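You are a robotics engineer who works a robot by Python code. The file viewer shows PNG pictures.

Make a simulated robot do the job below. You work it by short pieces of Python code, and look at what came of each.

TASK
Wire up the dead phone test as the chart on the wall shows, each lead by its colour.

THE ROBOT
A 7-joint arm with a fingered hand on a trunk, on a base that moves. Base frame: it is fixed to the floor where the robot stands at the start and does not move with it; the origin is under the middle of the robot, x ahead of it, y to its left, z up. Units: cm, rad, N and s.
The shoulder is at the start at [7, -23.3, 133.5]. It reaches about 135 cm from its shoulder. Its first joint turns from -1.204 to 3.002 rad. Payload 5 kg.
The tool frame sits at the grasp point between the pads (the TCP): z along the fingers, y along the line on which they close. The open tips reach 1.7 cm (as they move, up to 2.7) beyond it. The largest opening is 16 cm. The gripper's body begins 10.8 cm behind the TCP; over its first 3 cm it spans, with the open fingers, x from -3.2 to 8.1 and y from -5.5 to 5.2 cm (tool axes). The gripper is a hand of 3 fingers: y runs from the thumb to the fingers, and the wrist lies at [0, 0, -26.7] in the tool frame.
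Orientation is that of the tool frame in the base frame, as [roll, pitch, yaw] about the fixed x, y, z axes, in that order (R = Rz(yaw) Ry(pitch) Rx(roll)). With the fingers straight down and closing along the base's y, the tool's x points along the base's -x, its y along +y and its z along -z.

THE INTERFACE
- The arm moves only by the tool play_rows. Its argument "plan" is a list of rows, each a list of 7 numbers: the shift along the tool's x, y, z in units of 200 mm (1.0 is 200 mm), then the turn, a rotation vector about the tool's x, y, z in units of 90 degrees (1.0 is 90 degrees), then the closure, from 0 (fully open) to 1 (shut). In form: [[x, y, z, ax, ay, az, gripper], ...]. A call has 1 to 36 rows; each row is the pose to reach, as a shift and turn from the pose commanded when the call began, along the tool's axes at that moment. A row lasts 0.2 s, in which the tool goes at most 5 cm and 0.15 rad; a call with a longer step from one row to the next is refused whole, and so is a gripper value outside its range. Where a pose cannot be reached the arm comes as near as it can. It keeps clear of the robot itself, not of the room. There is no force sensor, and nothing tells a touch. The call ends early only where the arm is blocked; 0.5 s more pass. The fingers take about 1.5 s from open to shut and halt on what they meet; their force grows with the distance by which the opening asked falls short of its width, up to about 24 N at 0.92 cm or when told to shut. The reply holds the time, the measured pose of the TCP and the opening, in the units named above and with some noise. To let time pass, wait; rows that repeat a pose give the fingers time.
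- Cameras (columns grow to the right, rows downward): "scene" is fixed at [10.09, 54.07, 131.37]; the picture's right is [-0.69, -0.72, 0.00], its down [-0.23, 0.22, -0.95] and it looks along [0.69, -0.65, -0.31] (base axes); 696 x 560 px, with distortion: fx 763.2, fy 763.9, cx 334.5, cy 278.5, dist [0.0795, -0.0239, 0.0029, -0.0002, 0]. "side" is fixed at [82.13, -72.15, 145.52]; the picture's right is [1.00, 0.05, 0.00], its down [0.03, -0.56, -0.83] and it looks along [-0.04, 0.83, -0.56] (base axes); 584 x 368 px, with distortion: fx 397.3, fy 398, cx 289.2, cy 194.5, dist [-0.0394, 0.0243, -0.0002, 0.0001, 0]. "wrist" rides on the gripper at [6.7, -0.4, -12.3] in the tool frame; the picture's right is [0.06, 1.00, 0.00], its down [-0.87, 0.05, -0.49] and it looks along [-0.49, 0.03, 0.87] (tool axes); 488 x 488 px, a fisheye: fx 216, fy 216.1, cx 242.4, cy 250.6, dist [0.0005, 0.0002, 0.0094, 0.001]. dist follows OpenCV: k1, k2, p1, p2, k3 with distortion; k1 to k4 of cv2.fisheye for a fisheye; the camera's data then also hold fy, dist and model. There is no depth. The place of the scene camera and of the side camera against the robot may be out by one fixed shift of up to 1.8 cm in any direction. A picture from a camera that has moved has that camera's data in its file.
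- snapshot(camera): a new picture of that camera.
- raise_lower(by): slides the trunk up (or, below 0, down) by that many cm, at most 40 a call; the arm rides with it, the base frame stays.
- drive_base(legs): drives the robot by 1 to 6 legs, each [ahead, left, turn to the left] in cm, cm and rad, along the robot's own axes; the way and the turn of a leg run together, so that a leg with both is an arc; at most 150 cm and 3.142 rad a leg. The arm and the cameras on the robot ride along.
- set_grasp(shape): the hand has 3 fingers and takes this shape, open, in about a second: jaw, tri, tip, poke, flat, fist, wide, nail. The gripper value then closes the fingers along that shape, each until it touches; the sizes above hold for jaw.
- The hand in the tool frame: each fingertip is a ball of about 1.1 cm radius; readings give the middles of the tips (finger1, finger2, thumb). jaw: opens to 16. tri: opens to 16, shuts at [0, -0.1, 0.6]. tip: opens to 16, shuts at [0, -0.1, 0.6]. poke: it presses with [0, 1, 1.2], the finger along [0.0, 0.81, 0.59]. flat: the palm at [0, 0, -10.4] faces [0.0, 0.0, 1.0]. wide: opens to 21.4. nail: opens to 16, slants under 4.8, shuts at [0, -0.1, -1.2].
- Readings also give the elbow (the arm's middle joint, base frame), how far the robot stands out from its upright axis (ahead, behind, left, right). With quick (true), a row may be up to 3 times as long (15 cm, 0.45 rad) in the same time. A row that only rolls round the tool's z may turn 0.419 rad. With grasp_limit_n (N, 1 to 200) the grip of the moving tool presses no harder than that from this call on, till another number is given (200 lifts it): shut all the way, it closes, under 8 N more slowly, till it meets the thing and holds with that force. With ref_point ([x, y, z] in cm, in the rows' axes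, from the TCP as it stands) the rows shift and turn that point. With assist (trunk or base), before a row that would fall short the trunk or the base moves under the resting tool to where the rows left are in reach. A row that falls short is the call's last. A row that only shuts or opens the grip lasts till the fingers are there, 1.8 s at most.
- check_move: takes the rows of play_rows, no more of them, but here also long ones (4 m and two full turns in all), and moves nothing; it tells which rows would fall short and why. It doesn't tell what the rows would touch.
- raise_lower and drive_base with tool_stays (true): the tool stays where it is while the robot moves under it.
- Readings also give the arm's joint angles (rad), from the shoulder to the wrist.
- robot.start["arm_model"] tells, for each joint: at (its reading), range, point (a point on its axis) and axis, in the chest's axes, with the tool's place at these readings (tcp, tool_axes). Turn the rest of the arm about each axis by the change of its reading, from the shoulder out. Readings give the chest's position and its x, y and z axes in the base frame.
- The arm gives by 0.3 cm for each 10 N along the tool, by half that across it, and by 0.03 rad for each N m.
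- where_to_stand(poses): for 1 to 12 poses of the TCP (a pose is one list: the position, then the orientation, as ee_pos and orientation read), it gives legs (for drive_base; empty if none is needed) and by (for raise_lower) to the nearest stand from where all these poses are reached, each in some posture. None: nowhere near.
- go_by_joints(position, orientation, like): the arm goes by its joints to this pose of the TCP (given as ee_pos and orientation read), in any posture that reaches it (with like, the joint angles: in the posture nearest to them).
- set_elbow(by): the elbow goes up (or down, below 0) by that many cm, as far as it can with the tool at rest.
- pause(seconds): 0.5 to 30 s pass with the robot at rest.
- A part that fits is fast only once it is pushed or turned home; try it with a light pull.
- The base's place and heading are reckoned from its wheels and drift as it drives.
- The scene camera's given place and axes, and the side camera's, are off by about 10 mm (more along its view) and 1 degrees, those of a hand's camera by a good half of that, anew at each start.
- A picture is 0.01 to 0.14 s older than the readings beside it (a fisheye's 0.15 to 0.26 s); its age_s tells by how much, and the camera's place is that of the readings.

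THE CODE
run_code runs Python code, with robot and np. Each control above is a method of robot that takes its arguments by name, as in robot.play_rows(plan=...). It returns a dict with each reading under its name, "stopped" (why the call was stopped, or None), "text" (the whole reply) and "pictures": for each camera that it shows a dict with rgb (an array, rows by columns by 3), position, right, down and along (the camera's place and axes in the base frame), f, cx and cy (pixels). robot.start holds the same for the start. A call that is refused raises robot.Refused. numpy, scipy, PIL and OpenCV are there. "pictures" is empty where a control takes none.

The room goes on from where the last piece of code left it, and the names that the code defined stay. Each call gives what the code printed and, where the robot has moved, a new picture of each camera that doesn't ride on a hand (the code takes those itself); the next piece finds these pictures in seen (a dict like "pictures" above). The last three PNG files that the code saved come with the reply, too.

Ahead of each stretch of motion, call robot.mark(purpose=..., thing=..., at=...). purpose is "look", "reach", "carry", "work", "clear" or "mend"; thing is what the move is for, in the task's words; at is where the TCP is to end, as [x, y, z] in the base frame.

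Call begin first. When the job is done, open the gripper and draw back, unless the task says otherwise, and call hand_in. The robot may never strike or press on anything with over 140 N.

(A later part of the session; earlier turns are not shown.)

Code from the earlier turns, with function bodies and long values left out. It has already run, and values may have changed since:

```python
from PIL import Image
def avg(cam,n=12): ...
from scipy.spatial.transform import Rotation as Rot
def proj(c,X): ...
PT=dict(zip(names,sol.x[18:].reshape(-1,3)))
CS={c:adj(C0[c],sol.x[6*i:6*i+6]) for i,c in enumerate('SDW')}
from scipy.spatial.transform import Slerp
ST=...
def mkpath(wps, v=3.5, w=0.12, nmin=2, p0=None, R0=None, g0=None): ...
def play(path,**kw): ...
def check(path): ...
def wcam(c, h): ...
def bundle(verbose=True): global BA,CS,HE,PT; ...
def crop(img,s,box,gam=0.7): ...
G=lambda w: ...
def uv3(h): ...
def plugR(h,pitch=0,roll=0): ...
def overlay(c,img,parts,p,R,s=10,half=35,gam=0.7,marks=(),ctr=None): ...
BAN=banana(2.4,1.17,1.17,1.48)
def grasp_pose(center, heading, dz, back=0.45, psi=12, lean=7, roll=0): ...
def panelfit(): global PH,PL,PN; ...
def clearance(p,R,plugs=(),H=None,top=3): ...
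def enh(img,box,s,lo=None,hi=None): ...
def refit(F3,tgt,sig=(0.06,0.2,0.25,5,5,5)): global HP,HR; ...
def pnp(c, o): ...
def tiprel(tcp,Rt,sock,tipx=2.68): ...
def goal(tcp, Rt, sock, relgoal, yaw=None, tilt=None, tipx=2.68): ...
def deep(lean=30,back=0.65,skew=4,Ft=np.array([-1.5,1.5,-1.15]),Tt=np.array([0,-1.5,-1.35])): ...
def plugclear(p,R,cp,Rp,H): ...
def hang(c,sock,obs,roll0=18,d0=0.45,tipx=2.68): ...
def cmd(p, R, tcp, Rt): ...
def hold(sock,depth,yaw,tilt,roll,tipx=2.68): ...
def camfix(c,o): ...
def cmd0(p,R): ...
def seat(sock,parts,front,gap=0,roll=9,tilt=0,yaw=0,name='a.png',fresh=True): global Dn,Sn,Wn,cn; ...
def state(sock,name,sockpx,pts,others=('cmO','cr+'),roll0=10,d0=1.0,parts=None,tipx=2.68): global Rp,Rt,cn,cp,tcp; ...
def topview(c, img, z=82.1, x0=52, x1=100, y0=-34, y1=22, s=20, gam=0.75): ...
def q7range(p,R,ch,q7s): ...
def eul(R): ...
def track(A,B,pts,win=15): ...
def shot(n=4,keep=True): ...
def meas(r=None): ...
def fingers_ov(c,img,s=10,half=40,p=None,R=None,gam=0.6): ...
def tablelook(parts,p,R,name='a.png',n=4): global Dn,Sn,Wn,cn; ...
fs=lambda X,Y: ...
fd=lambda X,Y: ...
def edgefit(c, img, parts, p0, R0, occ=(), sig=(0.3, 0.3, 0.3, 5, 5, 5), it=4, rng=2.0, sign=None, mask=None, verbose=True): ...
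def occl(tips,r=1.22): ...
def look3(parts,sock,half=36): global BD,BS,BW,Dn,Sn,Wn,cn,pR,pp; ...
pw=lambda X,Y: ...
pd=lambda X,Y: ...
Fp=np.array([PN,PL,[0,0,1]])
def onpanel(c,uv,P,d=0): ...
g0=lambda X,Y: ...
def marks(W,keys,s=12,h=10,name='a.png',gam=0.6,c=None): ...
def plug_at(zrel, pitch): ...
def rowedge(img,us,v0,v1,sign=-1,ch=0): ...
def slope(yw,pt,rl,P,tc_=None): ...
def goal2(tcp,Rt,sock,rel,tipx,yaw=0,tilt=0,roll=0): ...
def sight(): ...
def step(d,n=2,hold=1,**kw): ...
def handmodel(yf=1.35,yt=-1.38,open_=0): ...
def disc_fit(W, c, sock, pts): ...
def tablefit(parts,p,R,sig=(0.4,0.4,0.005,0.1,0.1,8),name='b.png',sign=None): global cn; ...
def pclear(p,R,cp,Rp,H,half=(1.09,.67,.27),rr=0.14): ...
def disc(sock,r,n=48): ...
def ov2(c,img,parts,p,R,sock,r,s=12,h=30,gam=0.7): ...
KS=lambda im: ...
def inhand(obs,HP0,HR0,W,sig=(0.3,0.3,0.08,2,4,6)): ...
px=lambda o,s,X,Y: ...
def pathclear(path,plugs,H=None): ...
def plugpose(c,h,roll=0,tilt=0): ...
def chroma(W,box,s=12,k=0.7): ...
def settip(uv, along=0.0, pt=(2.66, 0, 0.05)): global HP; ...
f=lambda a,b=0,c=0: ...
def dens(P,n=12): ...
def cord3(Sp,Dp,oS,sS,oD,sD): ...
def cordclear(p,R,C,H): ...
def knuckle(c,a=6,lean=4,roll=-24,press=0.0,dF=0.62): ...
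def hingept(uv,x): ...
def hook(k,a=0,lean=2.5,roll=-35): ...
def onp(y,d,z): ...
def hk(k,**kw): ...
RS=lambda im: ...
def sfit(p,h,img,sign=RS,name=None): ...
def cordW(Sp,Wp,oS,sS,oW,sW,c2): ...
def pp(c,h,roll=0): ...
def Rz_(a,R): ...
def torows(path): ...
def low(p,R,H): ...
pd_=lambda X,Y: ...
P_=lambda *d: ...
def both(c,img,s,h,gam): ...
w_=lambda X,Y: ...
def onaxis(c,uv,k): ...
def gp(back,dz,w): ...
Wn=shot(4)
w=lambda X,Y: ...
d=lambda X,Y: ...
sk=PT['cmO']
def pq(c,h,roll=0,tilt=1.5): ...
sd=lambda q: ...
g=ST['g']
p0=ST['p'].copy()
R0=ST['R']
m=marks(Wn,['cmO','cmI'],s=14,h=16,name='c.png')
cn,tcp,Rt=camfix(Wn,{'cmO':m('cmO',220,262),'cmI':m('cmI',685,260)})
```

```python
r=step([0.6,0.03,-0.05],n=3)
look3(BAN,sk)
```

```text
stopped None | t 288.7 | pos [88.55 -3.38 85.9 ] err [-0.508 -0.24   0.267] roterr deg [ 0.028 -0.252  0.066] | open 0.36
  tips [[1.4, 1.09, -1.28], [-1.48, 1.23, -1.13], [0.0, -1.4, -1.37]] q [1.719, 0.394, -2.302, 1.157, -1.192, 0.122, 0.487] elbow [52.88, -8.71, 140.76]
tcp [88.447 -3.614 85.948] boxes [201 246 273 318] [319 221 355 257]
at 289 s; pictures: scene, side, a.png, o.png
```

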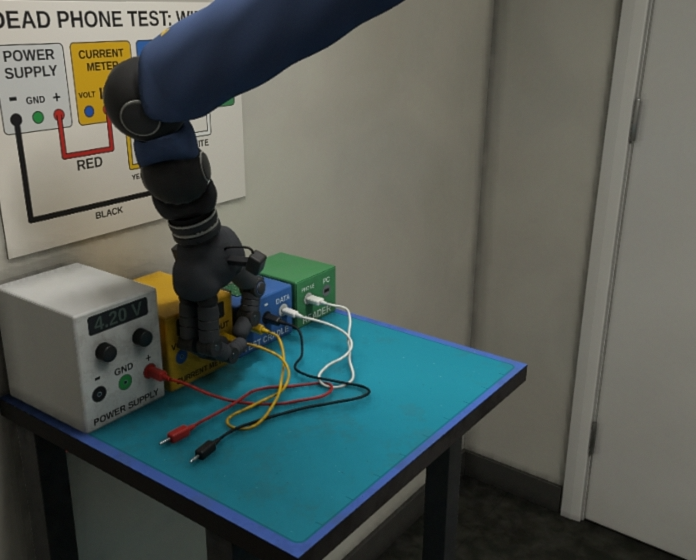

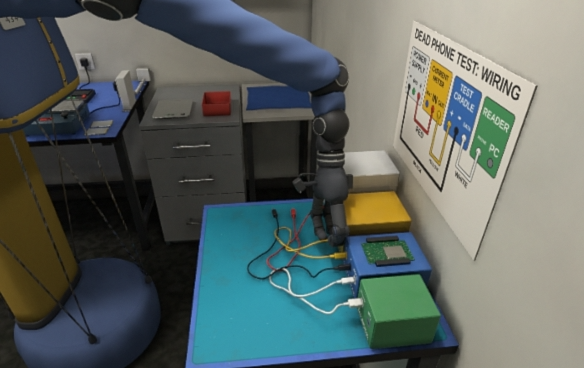

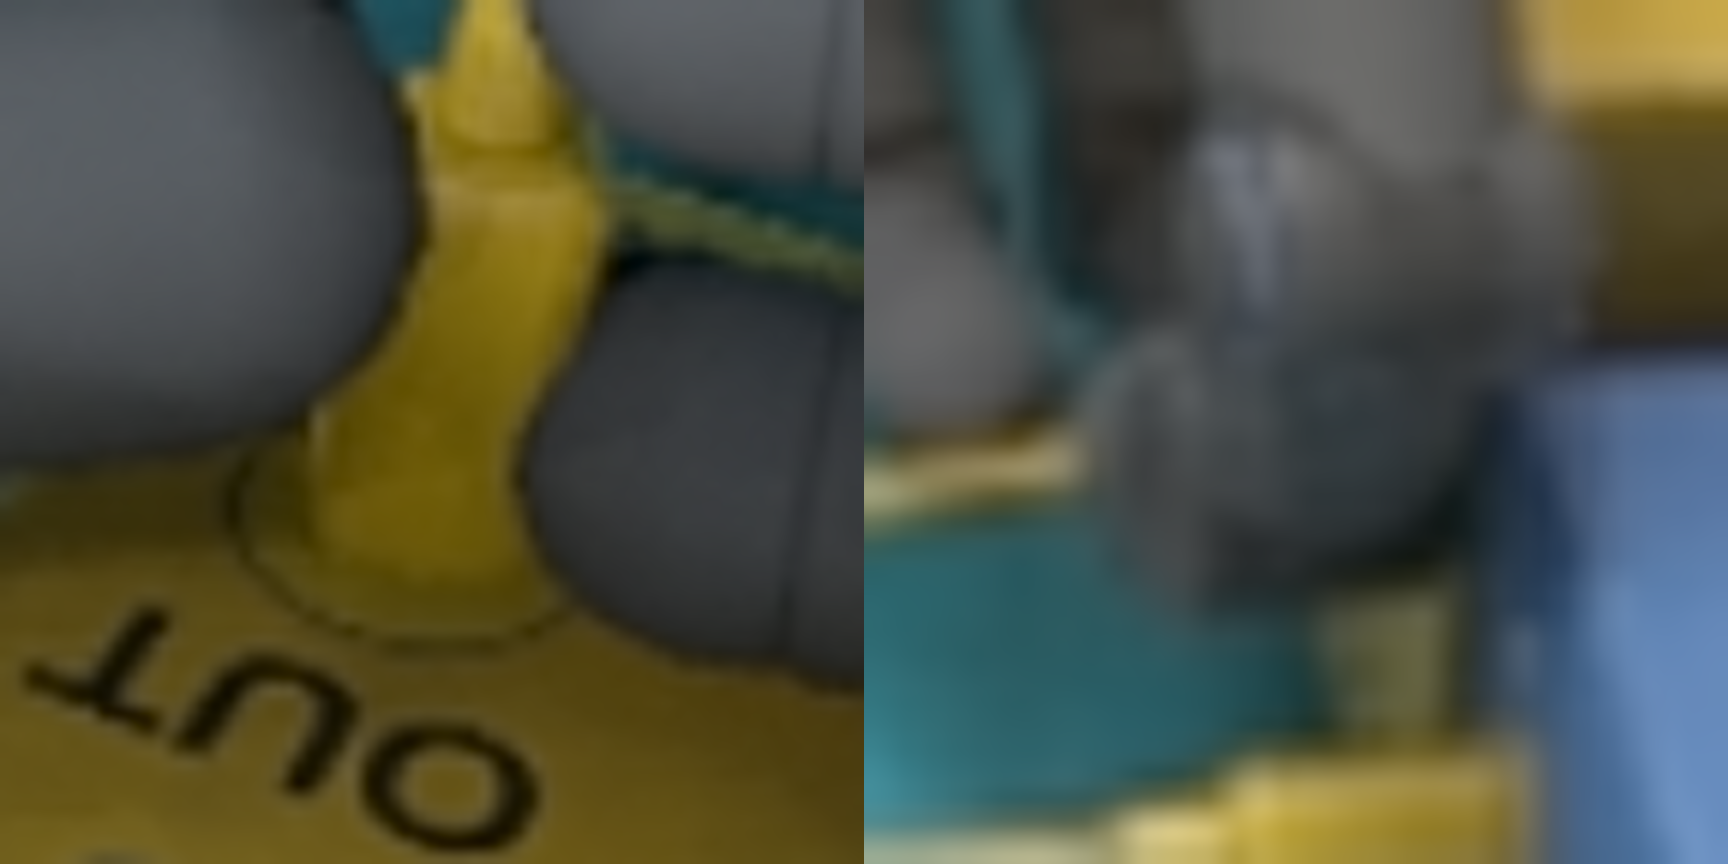

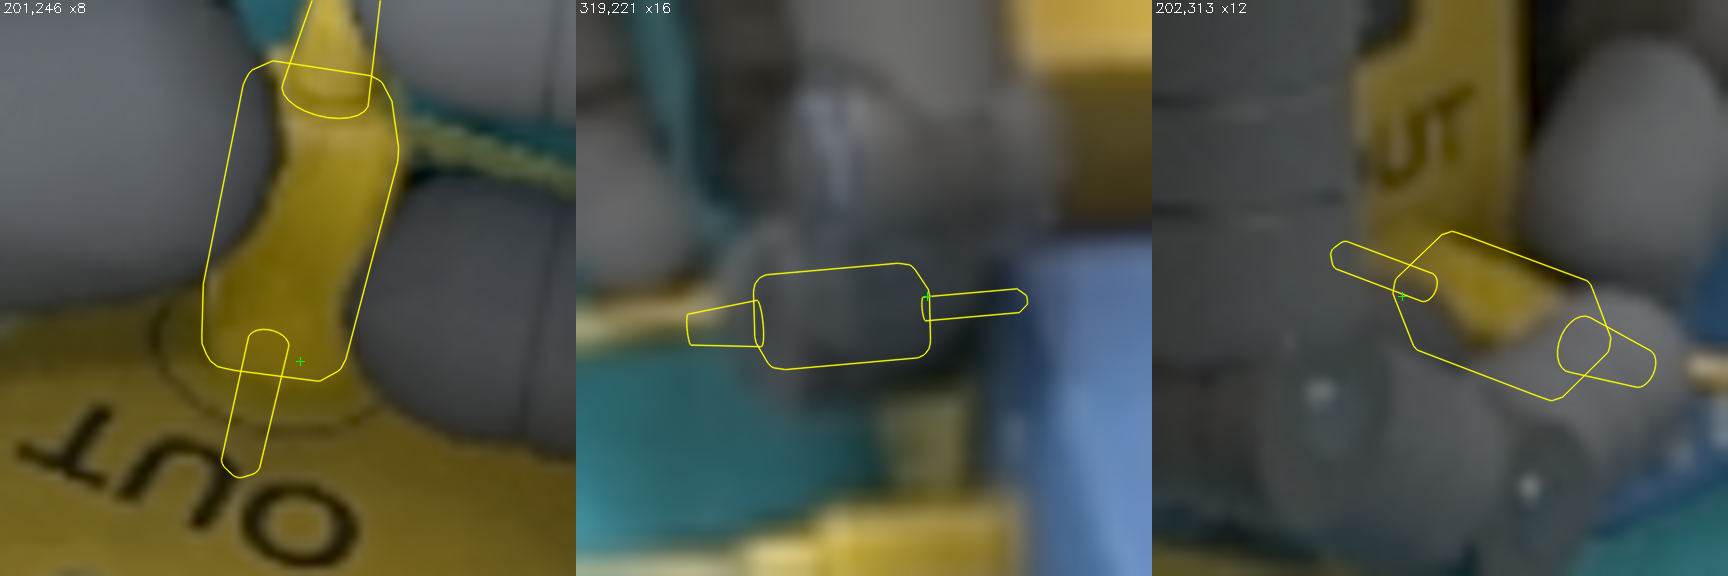

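```python
W1=Wn['f32'].copy(); B1=BW.copy()
r=step([0.3,0,0],n=2)
Wn=shot(6)
Image.fromarray(np.hstack([crop(W1,12,B1,0.7),crop(Wn['f32'],12,B1,0.7)])).save('a.png')
```

```text
stopped None | t 289.4 | pos [88.48 -3.3  85.99] err [-0.875 -0.206  0.357] roterr deg [ 0.043 -0.307 -0.049] | open 0.35
  tips [[1.4, 1.09, -1.28], [-1.48, 1.23, -1.13], [0.0, -1.4, -1.37]] q [1.716, 0.391, -2.302, 1.148, -1.192, 0.124, 0.483] elbow [52.86, -8.68, 140.36]
at 289 s; pictures: scene, side, a.png
```

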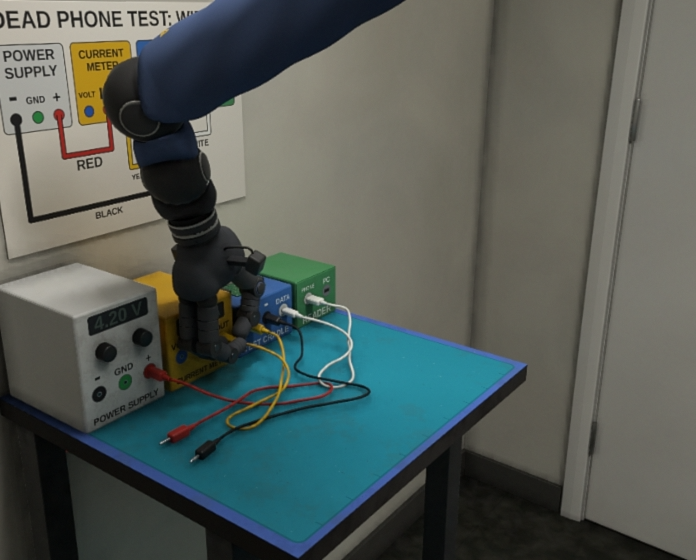

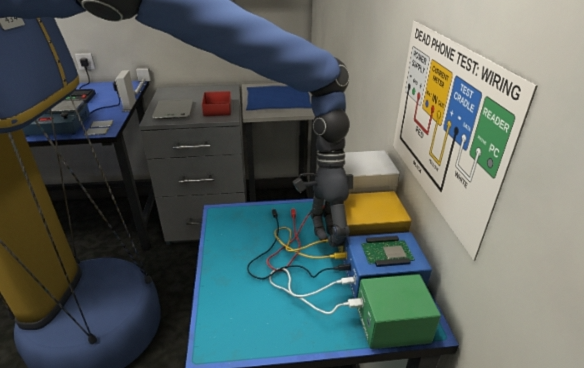

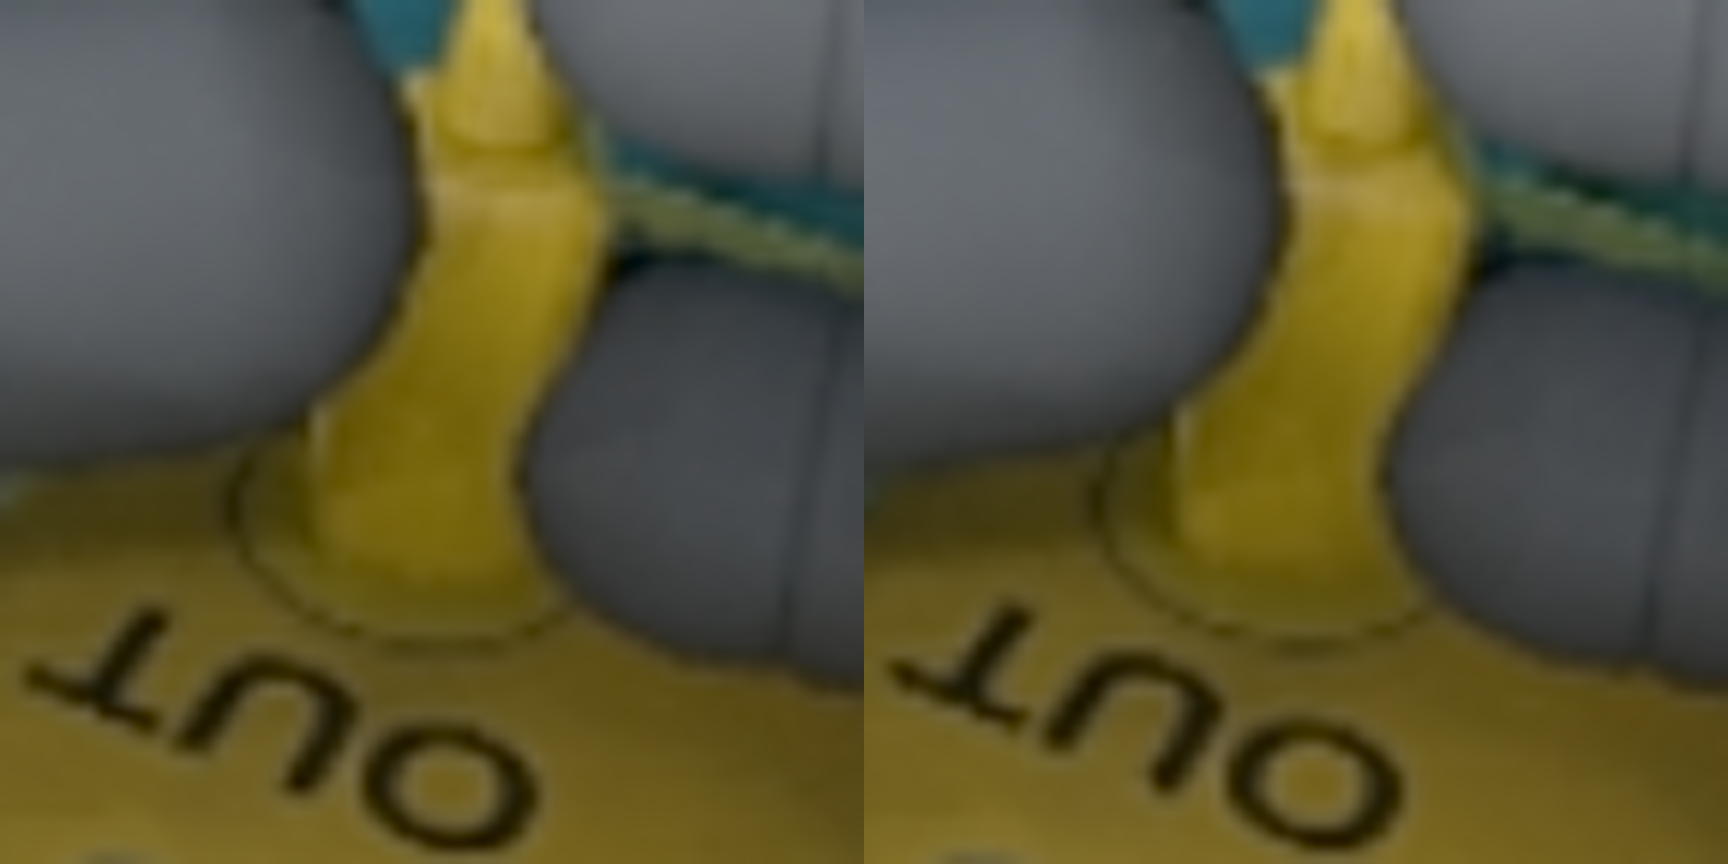

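```python
p0=ST['p'].copy(); R0=ST['R']
P_=lambda *d:p0+Fp.T@np.array(d,float)
robot.mark(purpose='work',thing='yellow lead, light pull on the plug in the meter OUT socket',at=[float(x) for x in P_(-1.1,0,0)])
r=play([(P_(-0.4,0,0),R0,1.0),(P_(-0.7,0,0),R0,G(0.1)),(P_(-0.95,0,0),R0,G(0.1)),(P_(-1.1,0,0),R0,G(0.1)),(P_(-1.1,0,0),R0,G(0.1))],grasp_limit_n=7)
Wn=shot(6); Sn=avg('scene',6); Dn=avg('side',6)
Image.fromarray(np.hstack([crop(W1,12,B1,0.7),crop(Wn['f32'],12,B1,0.7)])).save('a.png')
pr,hr=sfit(np.array([80,11.7,82.48]),100,Sn['f32']); pk2,hk2=sfit(np.array([74.7,11.2,82.48]),105,Sn['f32'],sign=KS)
Image.fromarray(np.hstack([overlay(CS['S'],Sn['f32'],BAN,pr,plugR(hr),12,30,0.7),overlay(CS['S'],Sn['f32'],BAN,pk2,plugR(hk2),12,30,0.7)])).save('b.png')
Image.fromarray(np.hstack([topview(CS['S'],Sn['f32'],z=82.3,x0=60,x1=96,y0=-24,y1=22,s=20),topview(CS['D'],Dn['f32'],z=82.3,x0=60,x1=96,y0=-24,y1=22,s=20)])).save('c.png')
```

```text
stopped None | t 290.7 | pos [88.36 -3.39 85.98] err [ 0.092 -0.129  0.347] roterr deg [ 0.075 -0.417  0.066] | open 0.39
  tips [[1.5, 1.15, -1.23], [-1.48, 1.23, -1.13], [0.0, -1.57, -1.28]] q [1.723, 0.403, -2.297, 1.175, -1.192, 0.112, 0.494] elbow [52.82, -9.44, 140.75]
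plug [79.61 11.95 82.48] heading 95.0 from panel 9.07
plug [74.63 11.73 82.48] heading 107.1 from panel 14.02
at 291 s; pictures: scene, side, a.png, b.png, c.png
```

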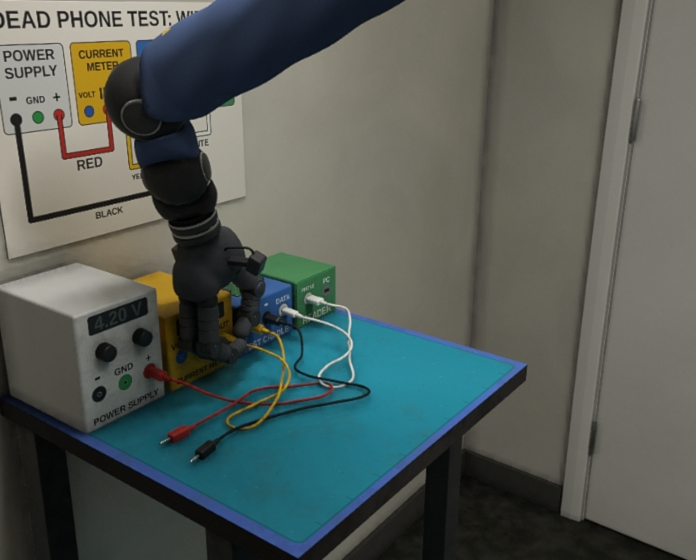

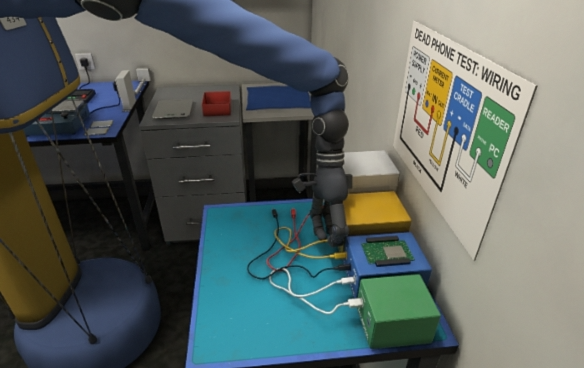

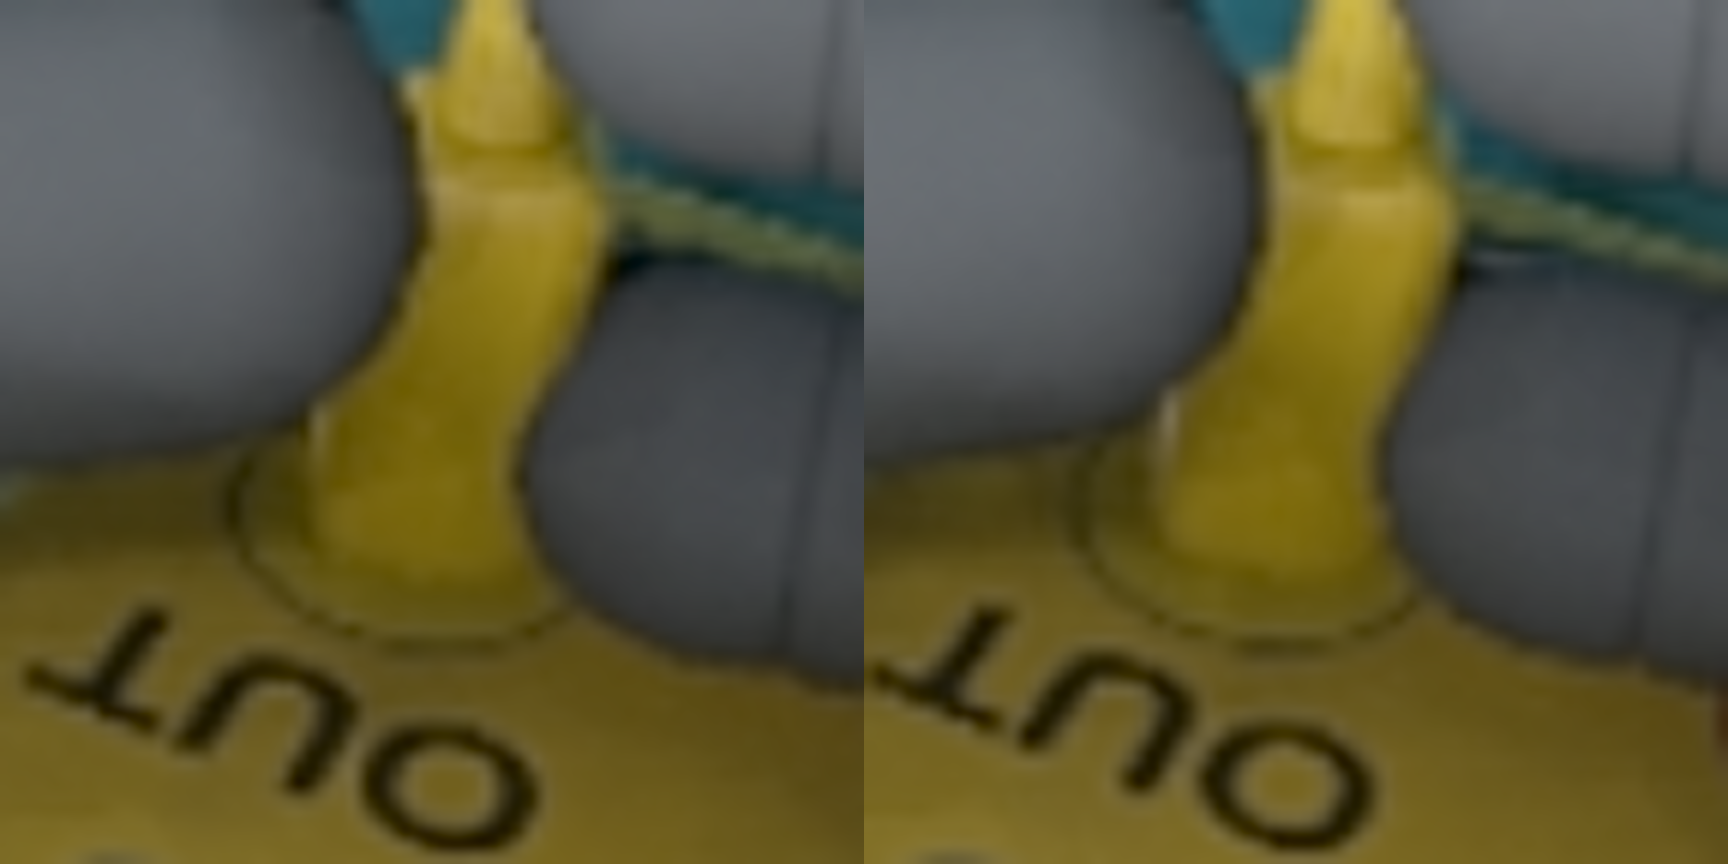

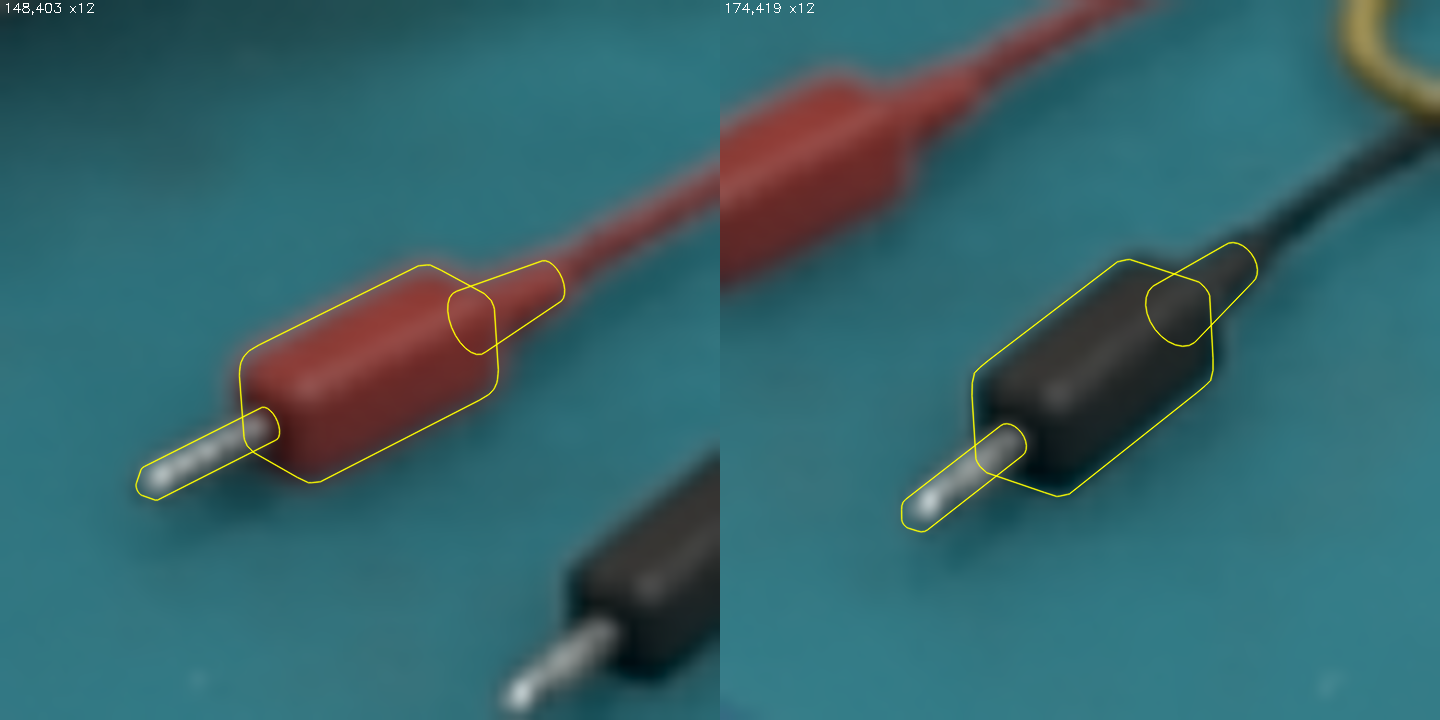

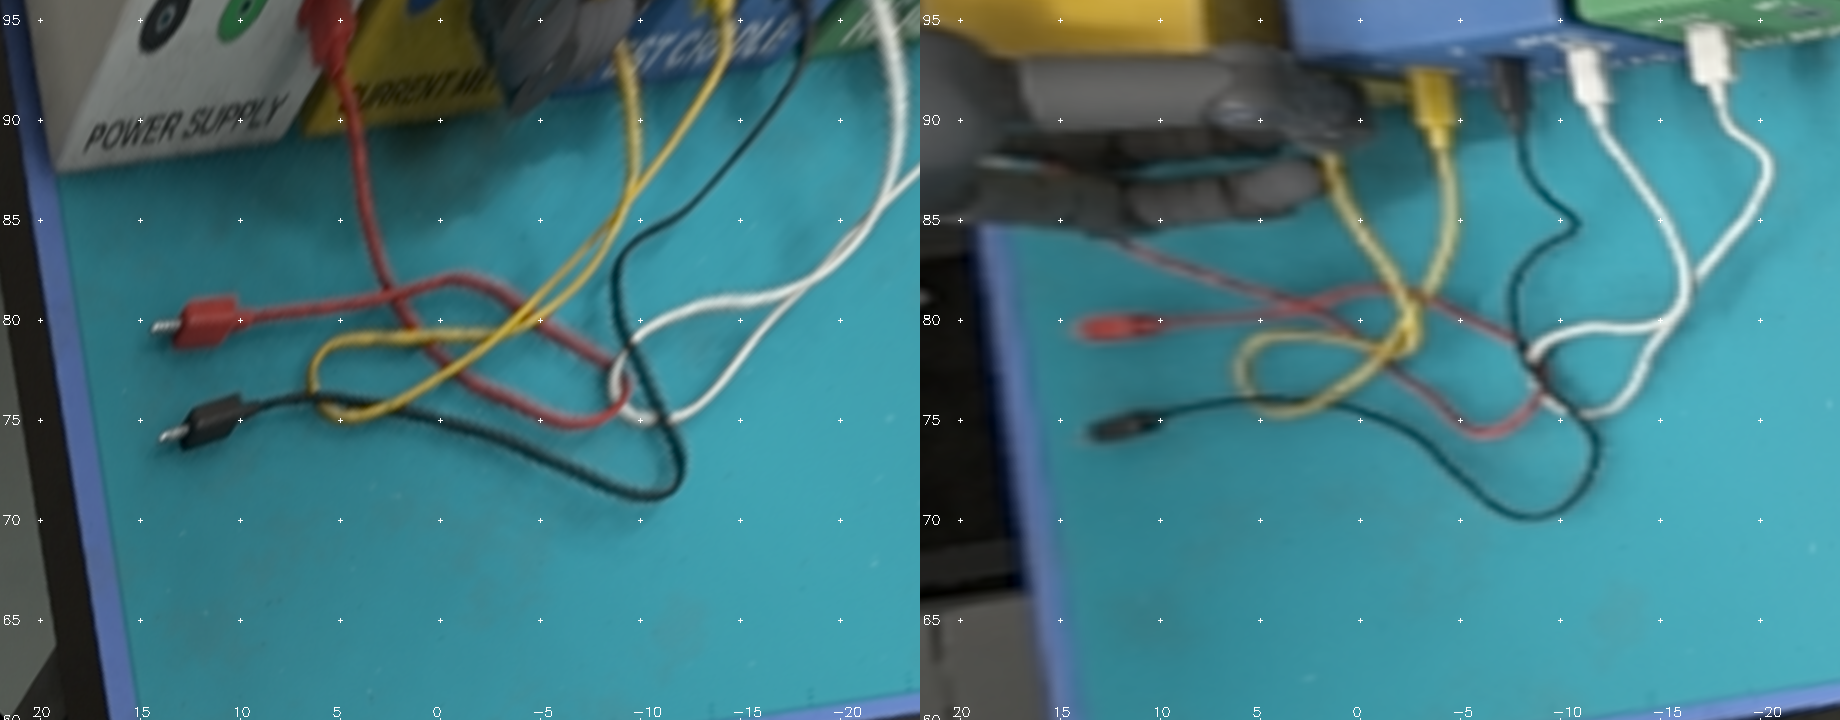

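```python
H=handmodel(open_=0.37)
C2=np.array([[85.6,9.2,86.35],[84.3,8,85.6],[82.5,5,83.8],[81,2.3,82.4]])
for psi in(5,11,18,25):
  for roll,dz,sh in[(2.5,0,0),(2.5,0,0.3),(2.5,0,0.5),(4.5,0.05,0.3),(5.5,0.1,0.2)]:
    c=pr+sh*uv3(hr-90); p,R=grasp_pose(c,hr,dz,0.45,psi,0,roll)
    print(psi,roll,dz,sh,plugclear(p,R,pk2,plugR(hk2),H),[x for x in clearance(p,R,plugs=('ps+',),H=H,top=12) if x[2]!='table'][:2],cordclear(p,R,C2,H)[:1])
```

```text
5 2.5 0 0 [(-0.35, 'Fmid', 'body'), (-0.3, 'Fdist', 'body')] [(0.37, 'Tprox', 'plug ps+'), (0.66, 'Tprox', 'relief ps+')] [(0.78, 'Tprox')]
5 2.5 0 0.3 [(-0.23, 'Fmid', 'body'), (-0.18, 'Fdist', 'body')] [(0.34, 'Tprox', 'plug ps+'), (0.53, 'Tprox', 'ps')] [(0.84, 'Tprox')]
5 2.5 0 0.5 [(-0.11, 'Fmid', 'body'), (-0.06, 'Fdist', 'body')] [(0.33, 'Tprox', 'plug ps+'), (0.33, 'Tprox', 'ps')] [(0.91, 'Tprox')]
5 4.5 0.05 0.3 [(-0.05, 'Fmid', 'body'), (0.0, 'Fdist', 'body')] [(0.33, 'Tprox', 'plug ps+'), (0.39, 'Tprox', 'knR')] [(0.84, 'Tprox')]
5 5.5 0.1 0.2 [(0.03, 'Fmid', 'body'), (0.08, 'Fdist', 'body')] [(0.34, 'Tprox', 'plug ps+'), (0.38, 'Tprox', 'knR')] [(0.82, 'Tprox')]
11 2.5 0 0 [(-0.38, 'Fmid', 'body'), (-0.33, 'Fdist', 'body')] [(0.66, 'Tprox', 'ps'), (0.93, 'Tmid', 'ps')] [(1.37, 'Tprox')]
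11 2.5 0 0.3 [(-0.28, 'Fmid', 'body'), (-0.23, 'Fdist', 'body')] [(0.36, 'Tprox', 'ps'), (0.63, 'Tmid', 'ps')] [(1.43, 'Tprox')]
11 2.5 0 0.5 [(-0.18, 'Fmid', 'body'), (-0.13, 'Fdist', 'body')] [(0.16, 'Tprox', 'ps'), (0.43, 'Tmid', 'ps')] [(1.49, 'Tprox')]
11 4.5 0.05 0.3 [(-0.1, 'Fmid', 'body'), (-0.05, 'Fdist', 'body')] [(0.22, 'Tprox', 'ps'), (0.49, 'Tmid', 'ps')] [(1.44, 'Tprox')]
11 5.5 0.1 0.2 [(-0.01, 'Fmid', 'body'), (0.04, 'Fdist', 'body')] [(0.26, 'Tprox', 'ps'), (0.52, 'Tmid', 'ps')] [(1.42, 'Tprox')]
18 2.5 0 0 [(-0.33, 'Fmid', 'body'), (-0.29, 'Fdist', 'body')] [(0.57, 'Tprox', 'ps'), (0.99, 'Tmid', 'ps')] [(2.07, 'Tprox')]
18 2.5 0 0.3 [(-0.25, 'Fmid', 'body'), (-0.19, 'Fdist', 'body')] [(0.27, 'Tprox', 'ps'), (0.69, 'Tmid', 'ps')] [(2.13, 'Tprox')]
18 2.5 0 0.5 [(-0.2, 'Fmid', 'body'), (-0.09, 'Fdist', 'body')] [(0.07, 'Tprox', 'ps'), (0.49, 'Tmid', 'ps')] [(2.18, 'Tprox')]
18 4.5 0.05 0.3 [(-0.06, 'Fmid', 'body'), (-0.01, 'Fdist', 'body')] [(0.14, 'Tprox', 'ps'), (0.55, 'Tmid', 'ps')] [(2.14, 'Tprox')]
18 5.5 0.1 0.2 [(0.02, 'Fmid', 'body'), (0.07, 'Fdist', 'body')] [(0.17, 'Tprox', 'ps'), (0.58, 'Tmid', 'ps')] [(2.12, 'Tprox')]
25 2.5 0 0 [(-0.33, 'Fmid', 'body'), (-0.06, 'Fdist', 'body')] [(0.61, 'Tprox', 'ps'), (1.12, 'Tprox', 'knL')] [(2.78, 'Tprox')]
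25 2.5 0 0.3 [(-0.25, 'Fmid', 'body'), (0.09, 'Fdist', 'body')] [(0.31, 'Tprox', 'ps'), (0.85, 'Tmid', 'ps')] [(2.82, 'Tprox')]
25 2.5 0 0.5 [(-0.23, 'Fmid', 'body'), (0.18, 'Fdist', 'body')] [(0.11, 'Tprox', 'ps'), (0.65, 'Tmid', 'ps')] [(2.86, 'Tprox')]
25 4.5 0.05 0.3 [(-0.09, 'Fmid', 'body'), (0.23, 'Fdist', 'body')] [(0.17, 'Tprox', 'ps'), (0.71, 'Tmid', 'ps')] [(2.83, 'Tprox')]
25 5.5 0.1 0.2 [(0.01, 'Fmid', 'body'), (0.27, 'Fdist', 'body')] [(0.21, 'Tprox', 'ps'), (0.7, 'Tprox', 'knL')] [(2.82, 'Tprox')]
at 291 s; pictures: none, as the robot has not moved
```

```python
def cl_all(p,R,H):
    return plugclear(p,R,pk2,plugR(hk2),H)[0],[x for x in clearance(p,R,plugs=('ps+',),H=H,top=12) if x[2]!='table'][0],cordclear(p,R,C2,H)[0]
res=[]
for hh in range(105,150,5):
  for sh in(0,0.3,0.6,0.9):
    for bk in(-0.5,0,0.5,1.0):
        c=pr+sh*uv3(hr-90)-bk*uv3(hr); p,R=grasp_pose(c,hh-10,0,0.45,10,0,3.0); a,b,d=cl_all(p,R,H); res.append((min(a[0],b[0]-0.2,d[0]),hh,sh,bk,a,b,d))
for hh in range(105,150,5): print(max([r_ for r_ in res if r_[1]==hh]))
print(max([r_ for r_ in res if r_[3]==0]))
```

```text
(-0.12000000000000001, 105, 0.6, 0.5, (-0.09, 'Fmid', 'body'), (0.08, 'Tprox', 'ps'), (1.02, 'Tprox'))
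(-0.11, 110, 0.3, 1.0, (-0.11, 'Fmid', 'body'), (0.28, 'Tprox', 'ps'), (0.95, 'Tprox'))
(0.01999999999999999, 115, 0.3, 1.0, (0.12, 'Fmid', 'cord'), (0.22, 'Tprox', 'ps'), (1.45, 'Tprox'))
(0.05, 120, 0, 0.5, (0.05, 'Fmid', 'body'), (0.49, 'Tprox', 'ps'), (2.37, 'Tprox'))
(0.09, 125, 0, 0.5, (0.09, 'Fmid', 'cord'), (0.56, 'Tprox', 'ps'), (2.89, 'Tprox'))
(0.16, 130, 0.3, 0.5, (0.16, 'Fmid', 'cord'), (0.39, 'Tprox', 'ps'), (2.5, 'Bdist'))
(0.32, 135, 0.3, -0.5, (0.32, 'Fmid', 'cord'), (0.52, 'Tprox', 'ps'), (2.97, 'Bmid'))
(0.4, 140, 0.3, -0.5, (0.4, 'Fmid', 'cord'), (0.77, 'Tprox', 'ps'), (2.62, 'Bmid'))
(0.29, 145, 0, -0.5, (0.29, 'Fmid', 'cord'), (0.67, 'palm', 'ps'), (2.53, 'Bmid'))
(0.32, 140, 0.3, 0, (0.32, 'Fmid', 'cord'), (0.8, 'Tprox', 'ps'), (2.32, 'Bmid'))
at 291 s; pictures: none, as the robot has not moved
```

```python
p0=ST['p'].copy(); R0=ST['R']; off=np.array([-0.05,-0.05,0.2])
ph,Rh=grasp_pose(pr+[-0.35,0.1,0],hr,2.4,0.45,18,0,1.5)
sl=Slerp([0,1],Rot.from_matrix([R0,Rh]))
w1=p0-R0[:,2]*1.5-PN*0.3; w2=p0-R0[:,2]*3.8-PN*2.0
rel_=[(p0+PN*0.1,R0,G(0.9)),(p0+PN*0.05,R0,G(1.5))]+mkpath([(w1,R0,G(1.6)),(w2,R0,G(1.6))],v=1.5,g0=G(1.5))
wps=[(np.array([81.,1.5,90.]),sl(0.3).as_matrix(),G(1.6)),(np.array([77.5,8.5,88.]),sl(0.85).as_matrix(),G(1.6)),(ph,Rh,G(1.5))]
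path=mkpath(wps,v=2.2,w=0.135,p0=w2,R0=R0,g0=G(1.6)); print(len(path))
Hh=handmodel(open_=0.55)
print([min([x for x in clearance(p+off,R,plugs=('ps+','cmO','cr+'),H=Hh,top=14) if x[2]!='table']) for p,R,_ in rel_+path]); print([cordclear(p+off,R,C2,Hh)[0][0] for p,R,_ in path]); check(rel_+path)
```

```text
16
[(0.06, 'Tdist', 'plug cmO'), (0.06, 'Tdist', 'plug cmO'), (0.33, 'Tdist', 'plug cmO'), (1.0, 'Fdist', 'cm'), (1.97, 'Fdist', 'cm'), (2.44, 'Fdist', 'cm'), (2.97, 'Fdist', 'cm'), (3.67, 'Tmid', 'cm'), (4.3, 'Tmid', 'cm'), (4.78, 'Tmid', 'cm'), (5.02, 'Tmid', 'cm'), (5.13, 'Tmid', 'cm'), (5.04, 'Tprox', 'cm'), (4.87, 'Tprox', 'cm'), (4.22, 'Tprox', 'ps'), (3.67, 'Tprox', 'ps'), (3.48, 'Tprox', 'knR'), (2.85, 'Tprox', 'knR'), (2.56, 'Tprox', 'knR'), (1.41, 'Tprox', 'knR'), (0.47, 'Tprox', 'knR'), (0.55, 'Tprox', 'knL')]
[5.29, 4.66, 4.63, 5.22, 5.77, 5.85, 6.13, 6.29, 5.63, 4.81, 4.17, 3.79, 3.3, 2.19, 2.1, 2.46]
every row is in reach
fingertips at the last pose, as now bent (base frame): [[79.3, 8.7, 85.7], [78.0, 11.4, 85.6], [81.1, 11.1, 85.7]]
at 291 s; pictures: scene, side
```

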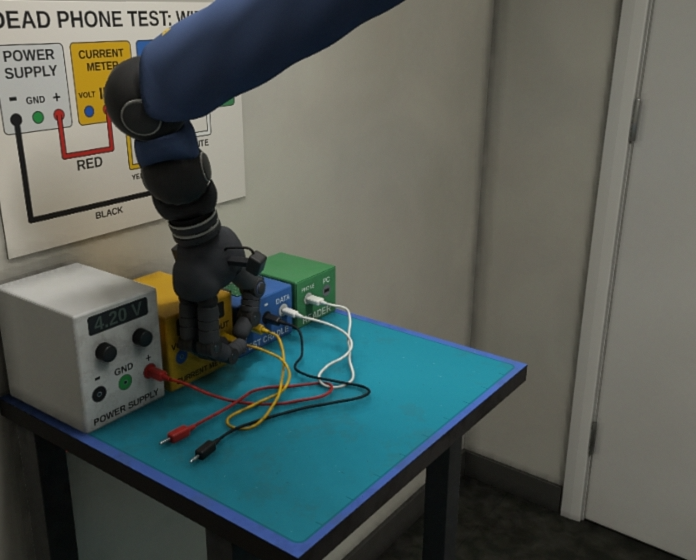

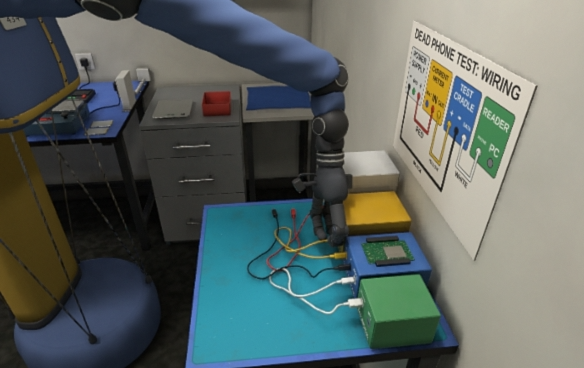

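```python
ph,Rh=grasp_pose(pr+[-0.75,0.1,0],hr,1.8,0.45,18,0,1.5)
wps=[(np.array([81.,1.0,89.6]),sl(0.3).as_matrix(),G(1.6)),(np.array([77.0,8.5,86.3]),sl(0.85).as_matrix(),G(1.6)),(ph,Rh,G(1.4))]
path=mkpath(wps,v=2.2,w=0.135,p0=w2,R0=R0,g0=G(1.6))
print([min([x for x in clearance(p+off,R,plugs=('ps+','cmO','cr+'),H=Hh,top=14) if x[2]!='table']) for p,R,_ in path[-6:]]); print([cordclear(p+off,R,C2,Hh)[0][0] for p,R,_ in path])
robot.mark(purpose='clear',thing='yellow lead, plug in the meter OUT socket',at=[float(x) for x in w2])
r=play(rel_,grasp_limit_n=16)
Wn=shot(5); Sn=avg('scene',6); Dn=avg('side',10); cn=wcam(Wn,HE)
u=proj(cn,(PT['cr+']+PT['cmO'])/2-PN*1.5)[0].astype(int)
Image.fromarray(crop(Wn['f32'],10,(u[0]-70,u[1]-45,u[0]+90,u[1]+55))).save('a.png')
parts=[P@plugR(PH,0,ro).T+PT[k]-PN*1.2 for k,ro in(('cmO',-25),('cr+',-42),('cr-',-29)) for P in BAN]
Image.fromarray(np.hstack([overlay(CS['D'],Dn['f32'],q,np.zeros(3),np.eye(3),18,24,0.6,ctr=PT['cr+']-PN*1.5) for q in(parts,[])])).save('b.png')
```

```text
[(3.32, 'Tmid', 'relief ps+'), (2.68, 'Tmid', 'relief ps+'), (2.29, 'Tdist', 'relief ps+'), (1.42, 'Tmid', 'relief ps+'), (1.05, 'Tprox', 'knR'), (1.13, 'Tprox', 'knL')]
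[5.32, 4.68, 4.53, 4.95, 5.61, 5.62, 5.81, 5.99, 5.31, 4.3, 3.43, 2.94, 2.42, 1.99, 2.24, 2.59]
stopped None | t 293.0 | pos [86.2  -2.42 89.43] err [ 0.058 -0.053  0.194] roterr deg [ 0.067 -0.181  0.12 ] | open 1.57
  tips [[1.5, 1.78, -1.26], [-1.53, 1.9, -1.17], [0.03, -2.01, -1.3]] q [1.777, 0.438, -2.272, 1.283, -1.237, 0.093, 0.539] elbow [51.76, -11.35, 143.67]
at 293 s; pictures: scene, side, a.png, b.png
```

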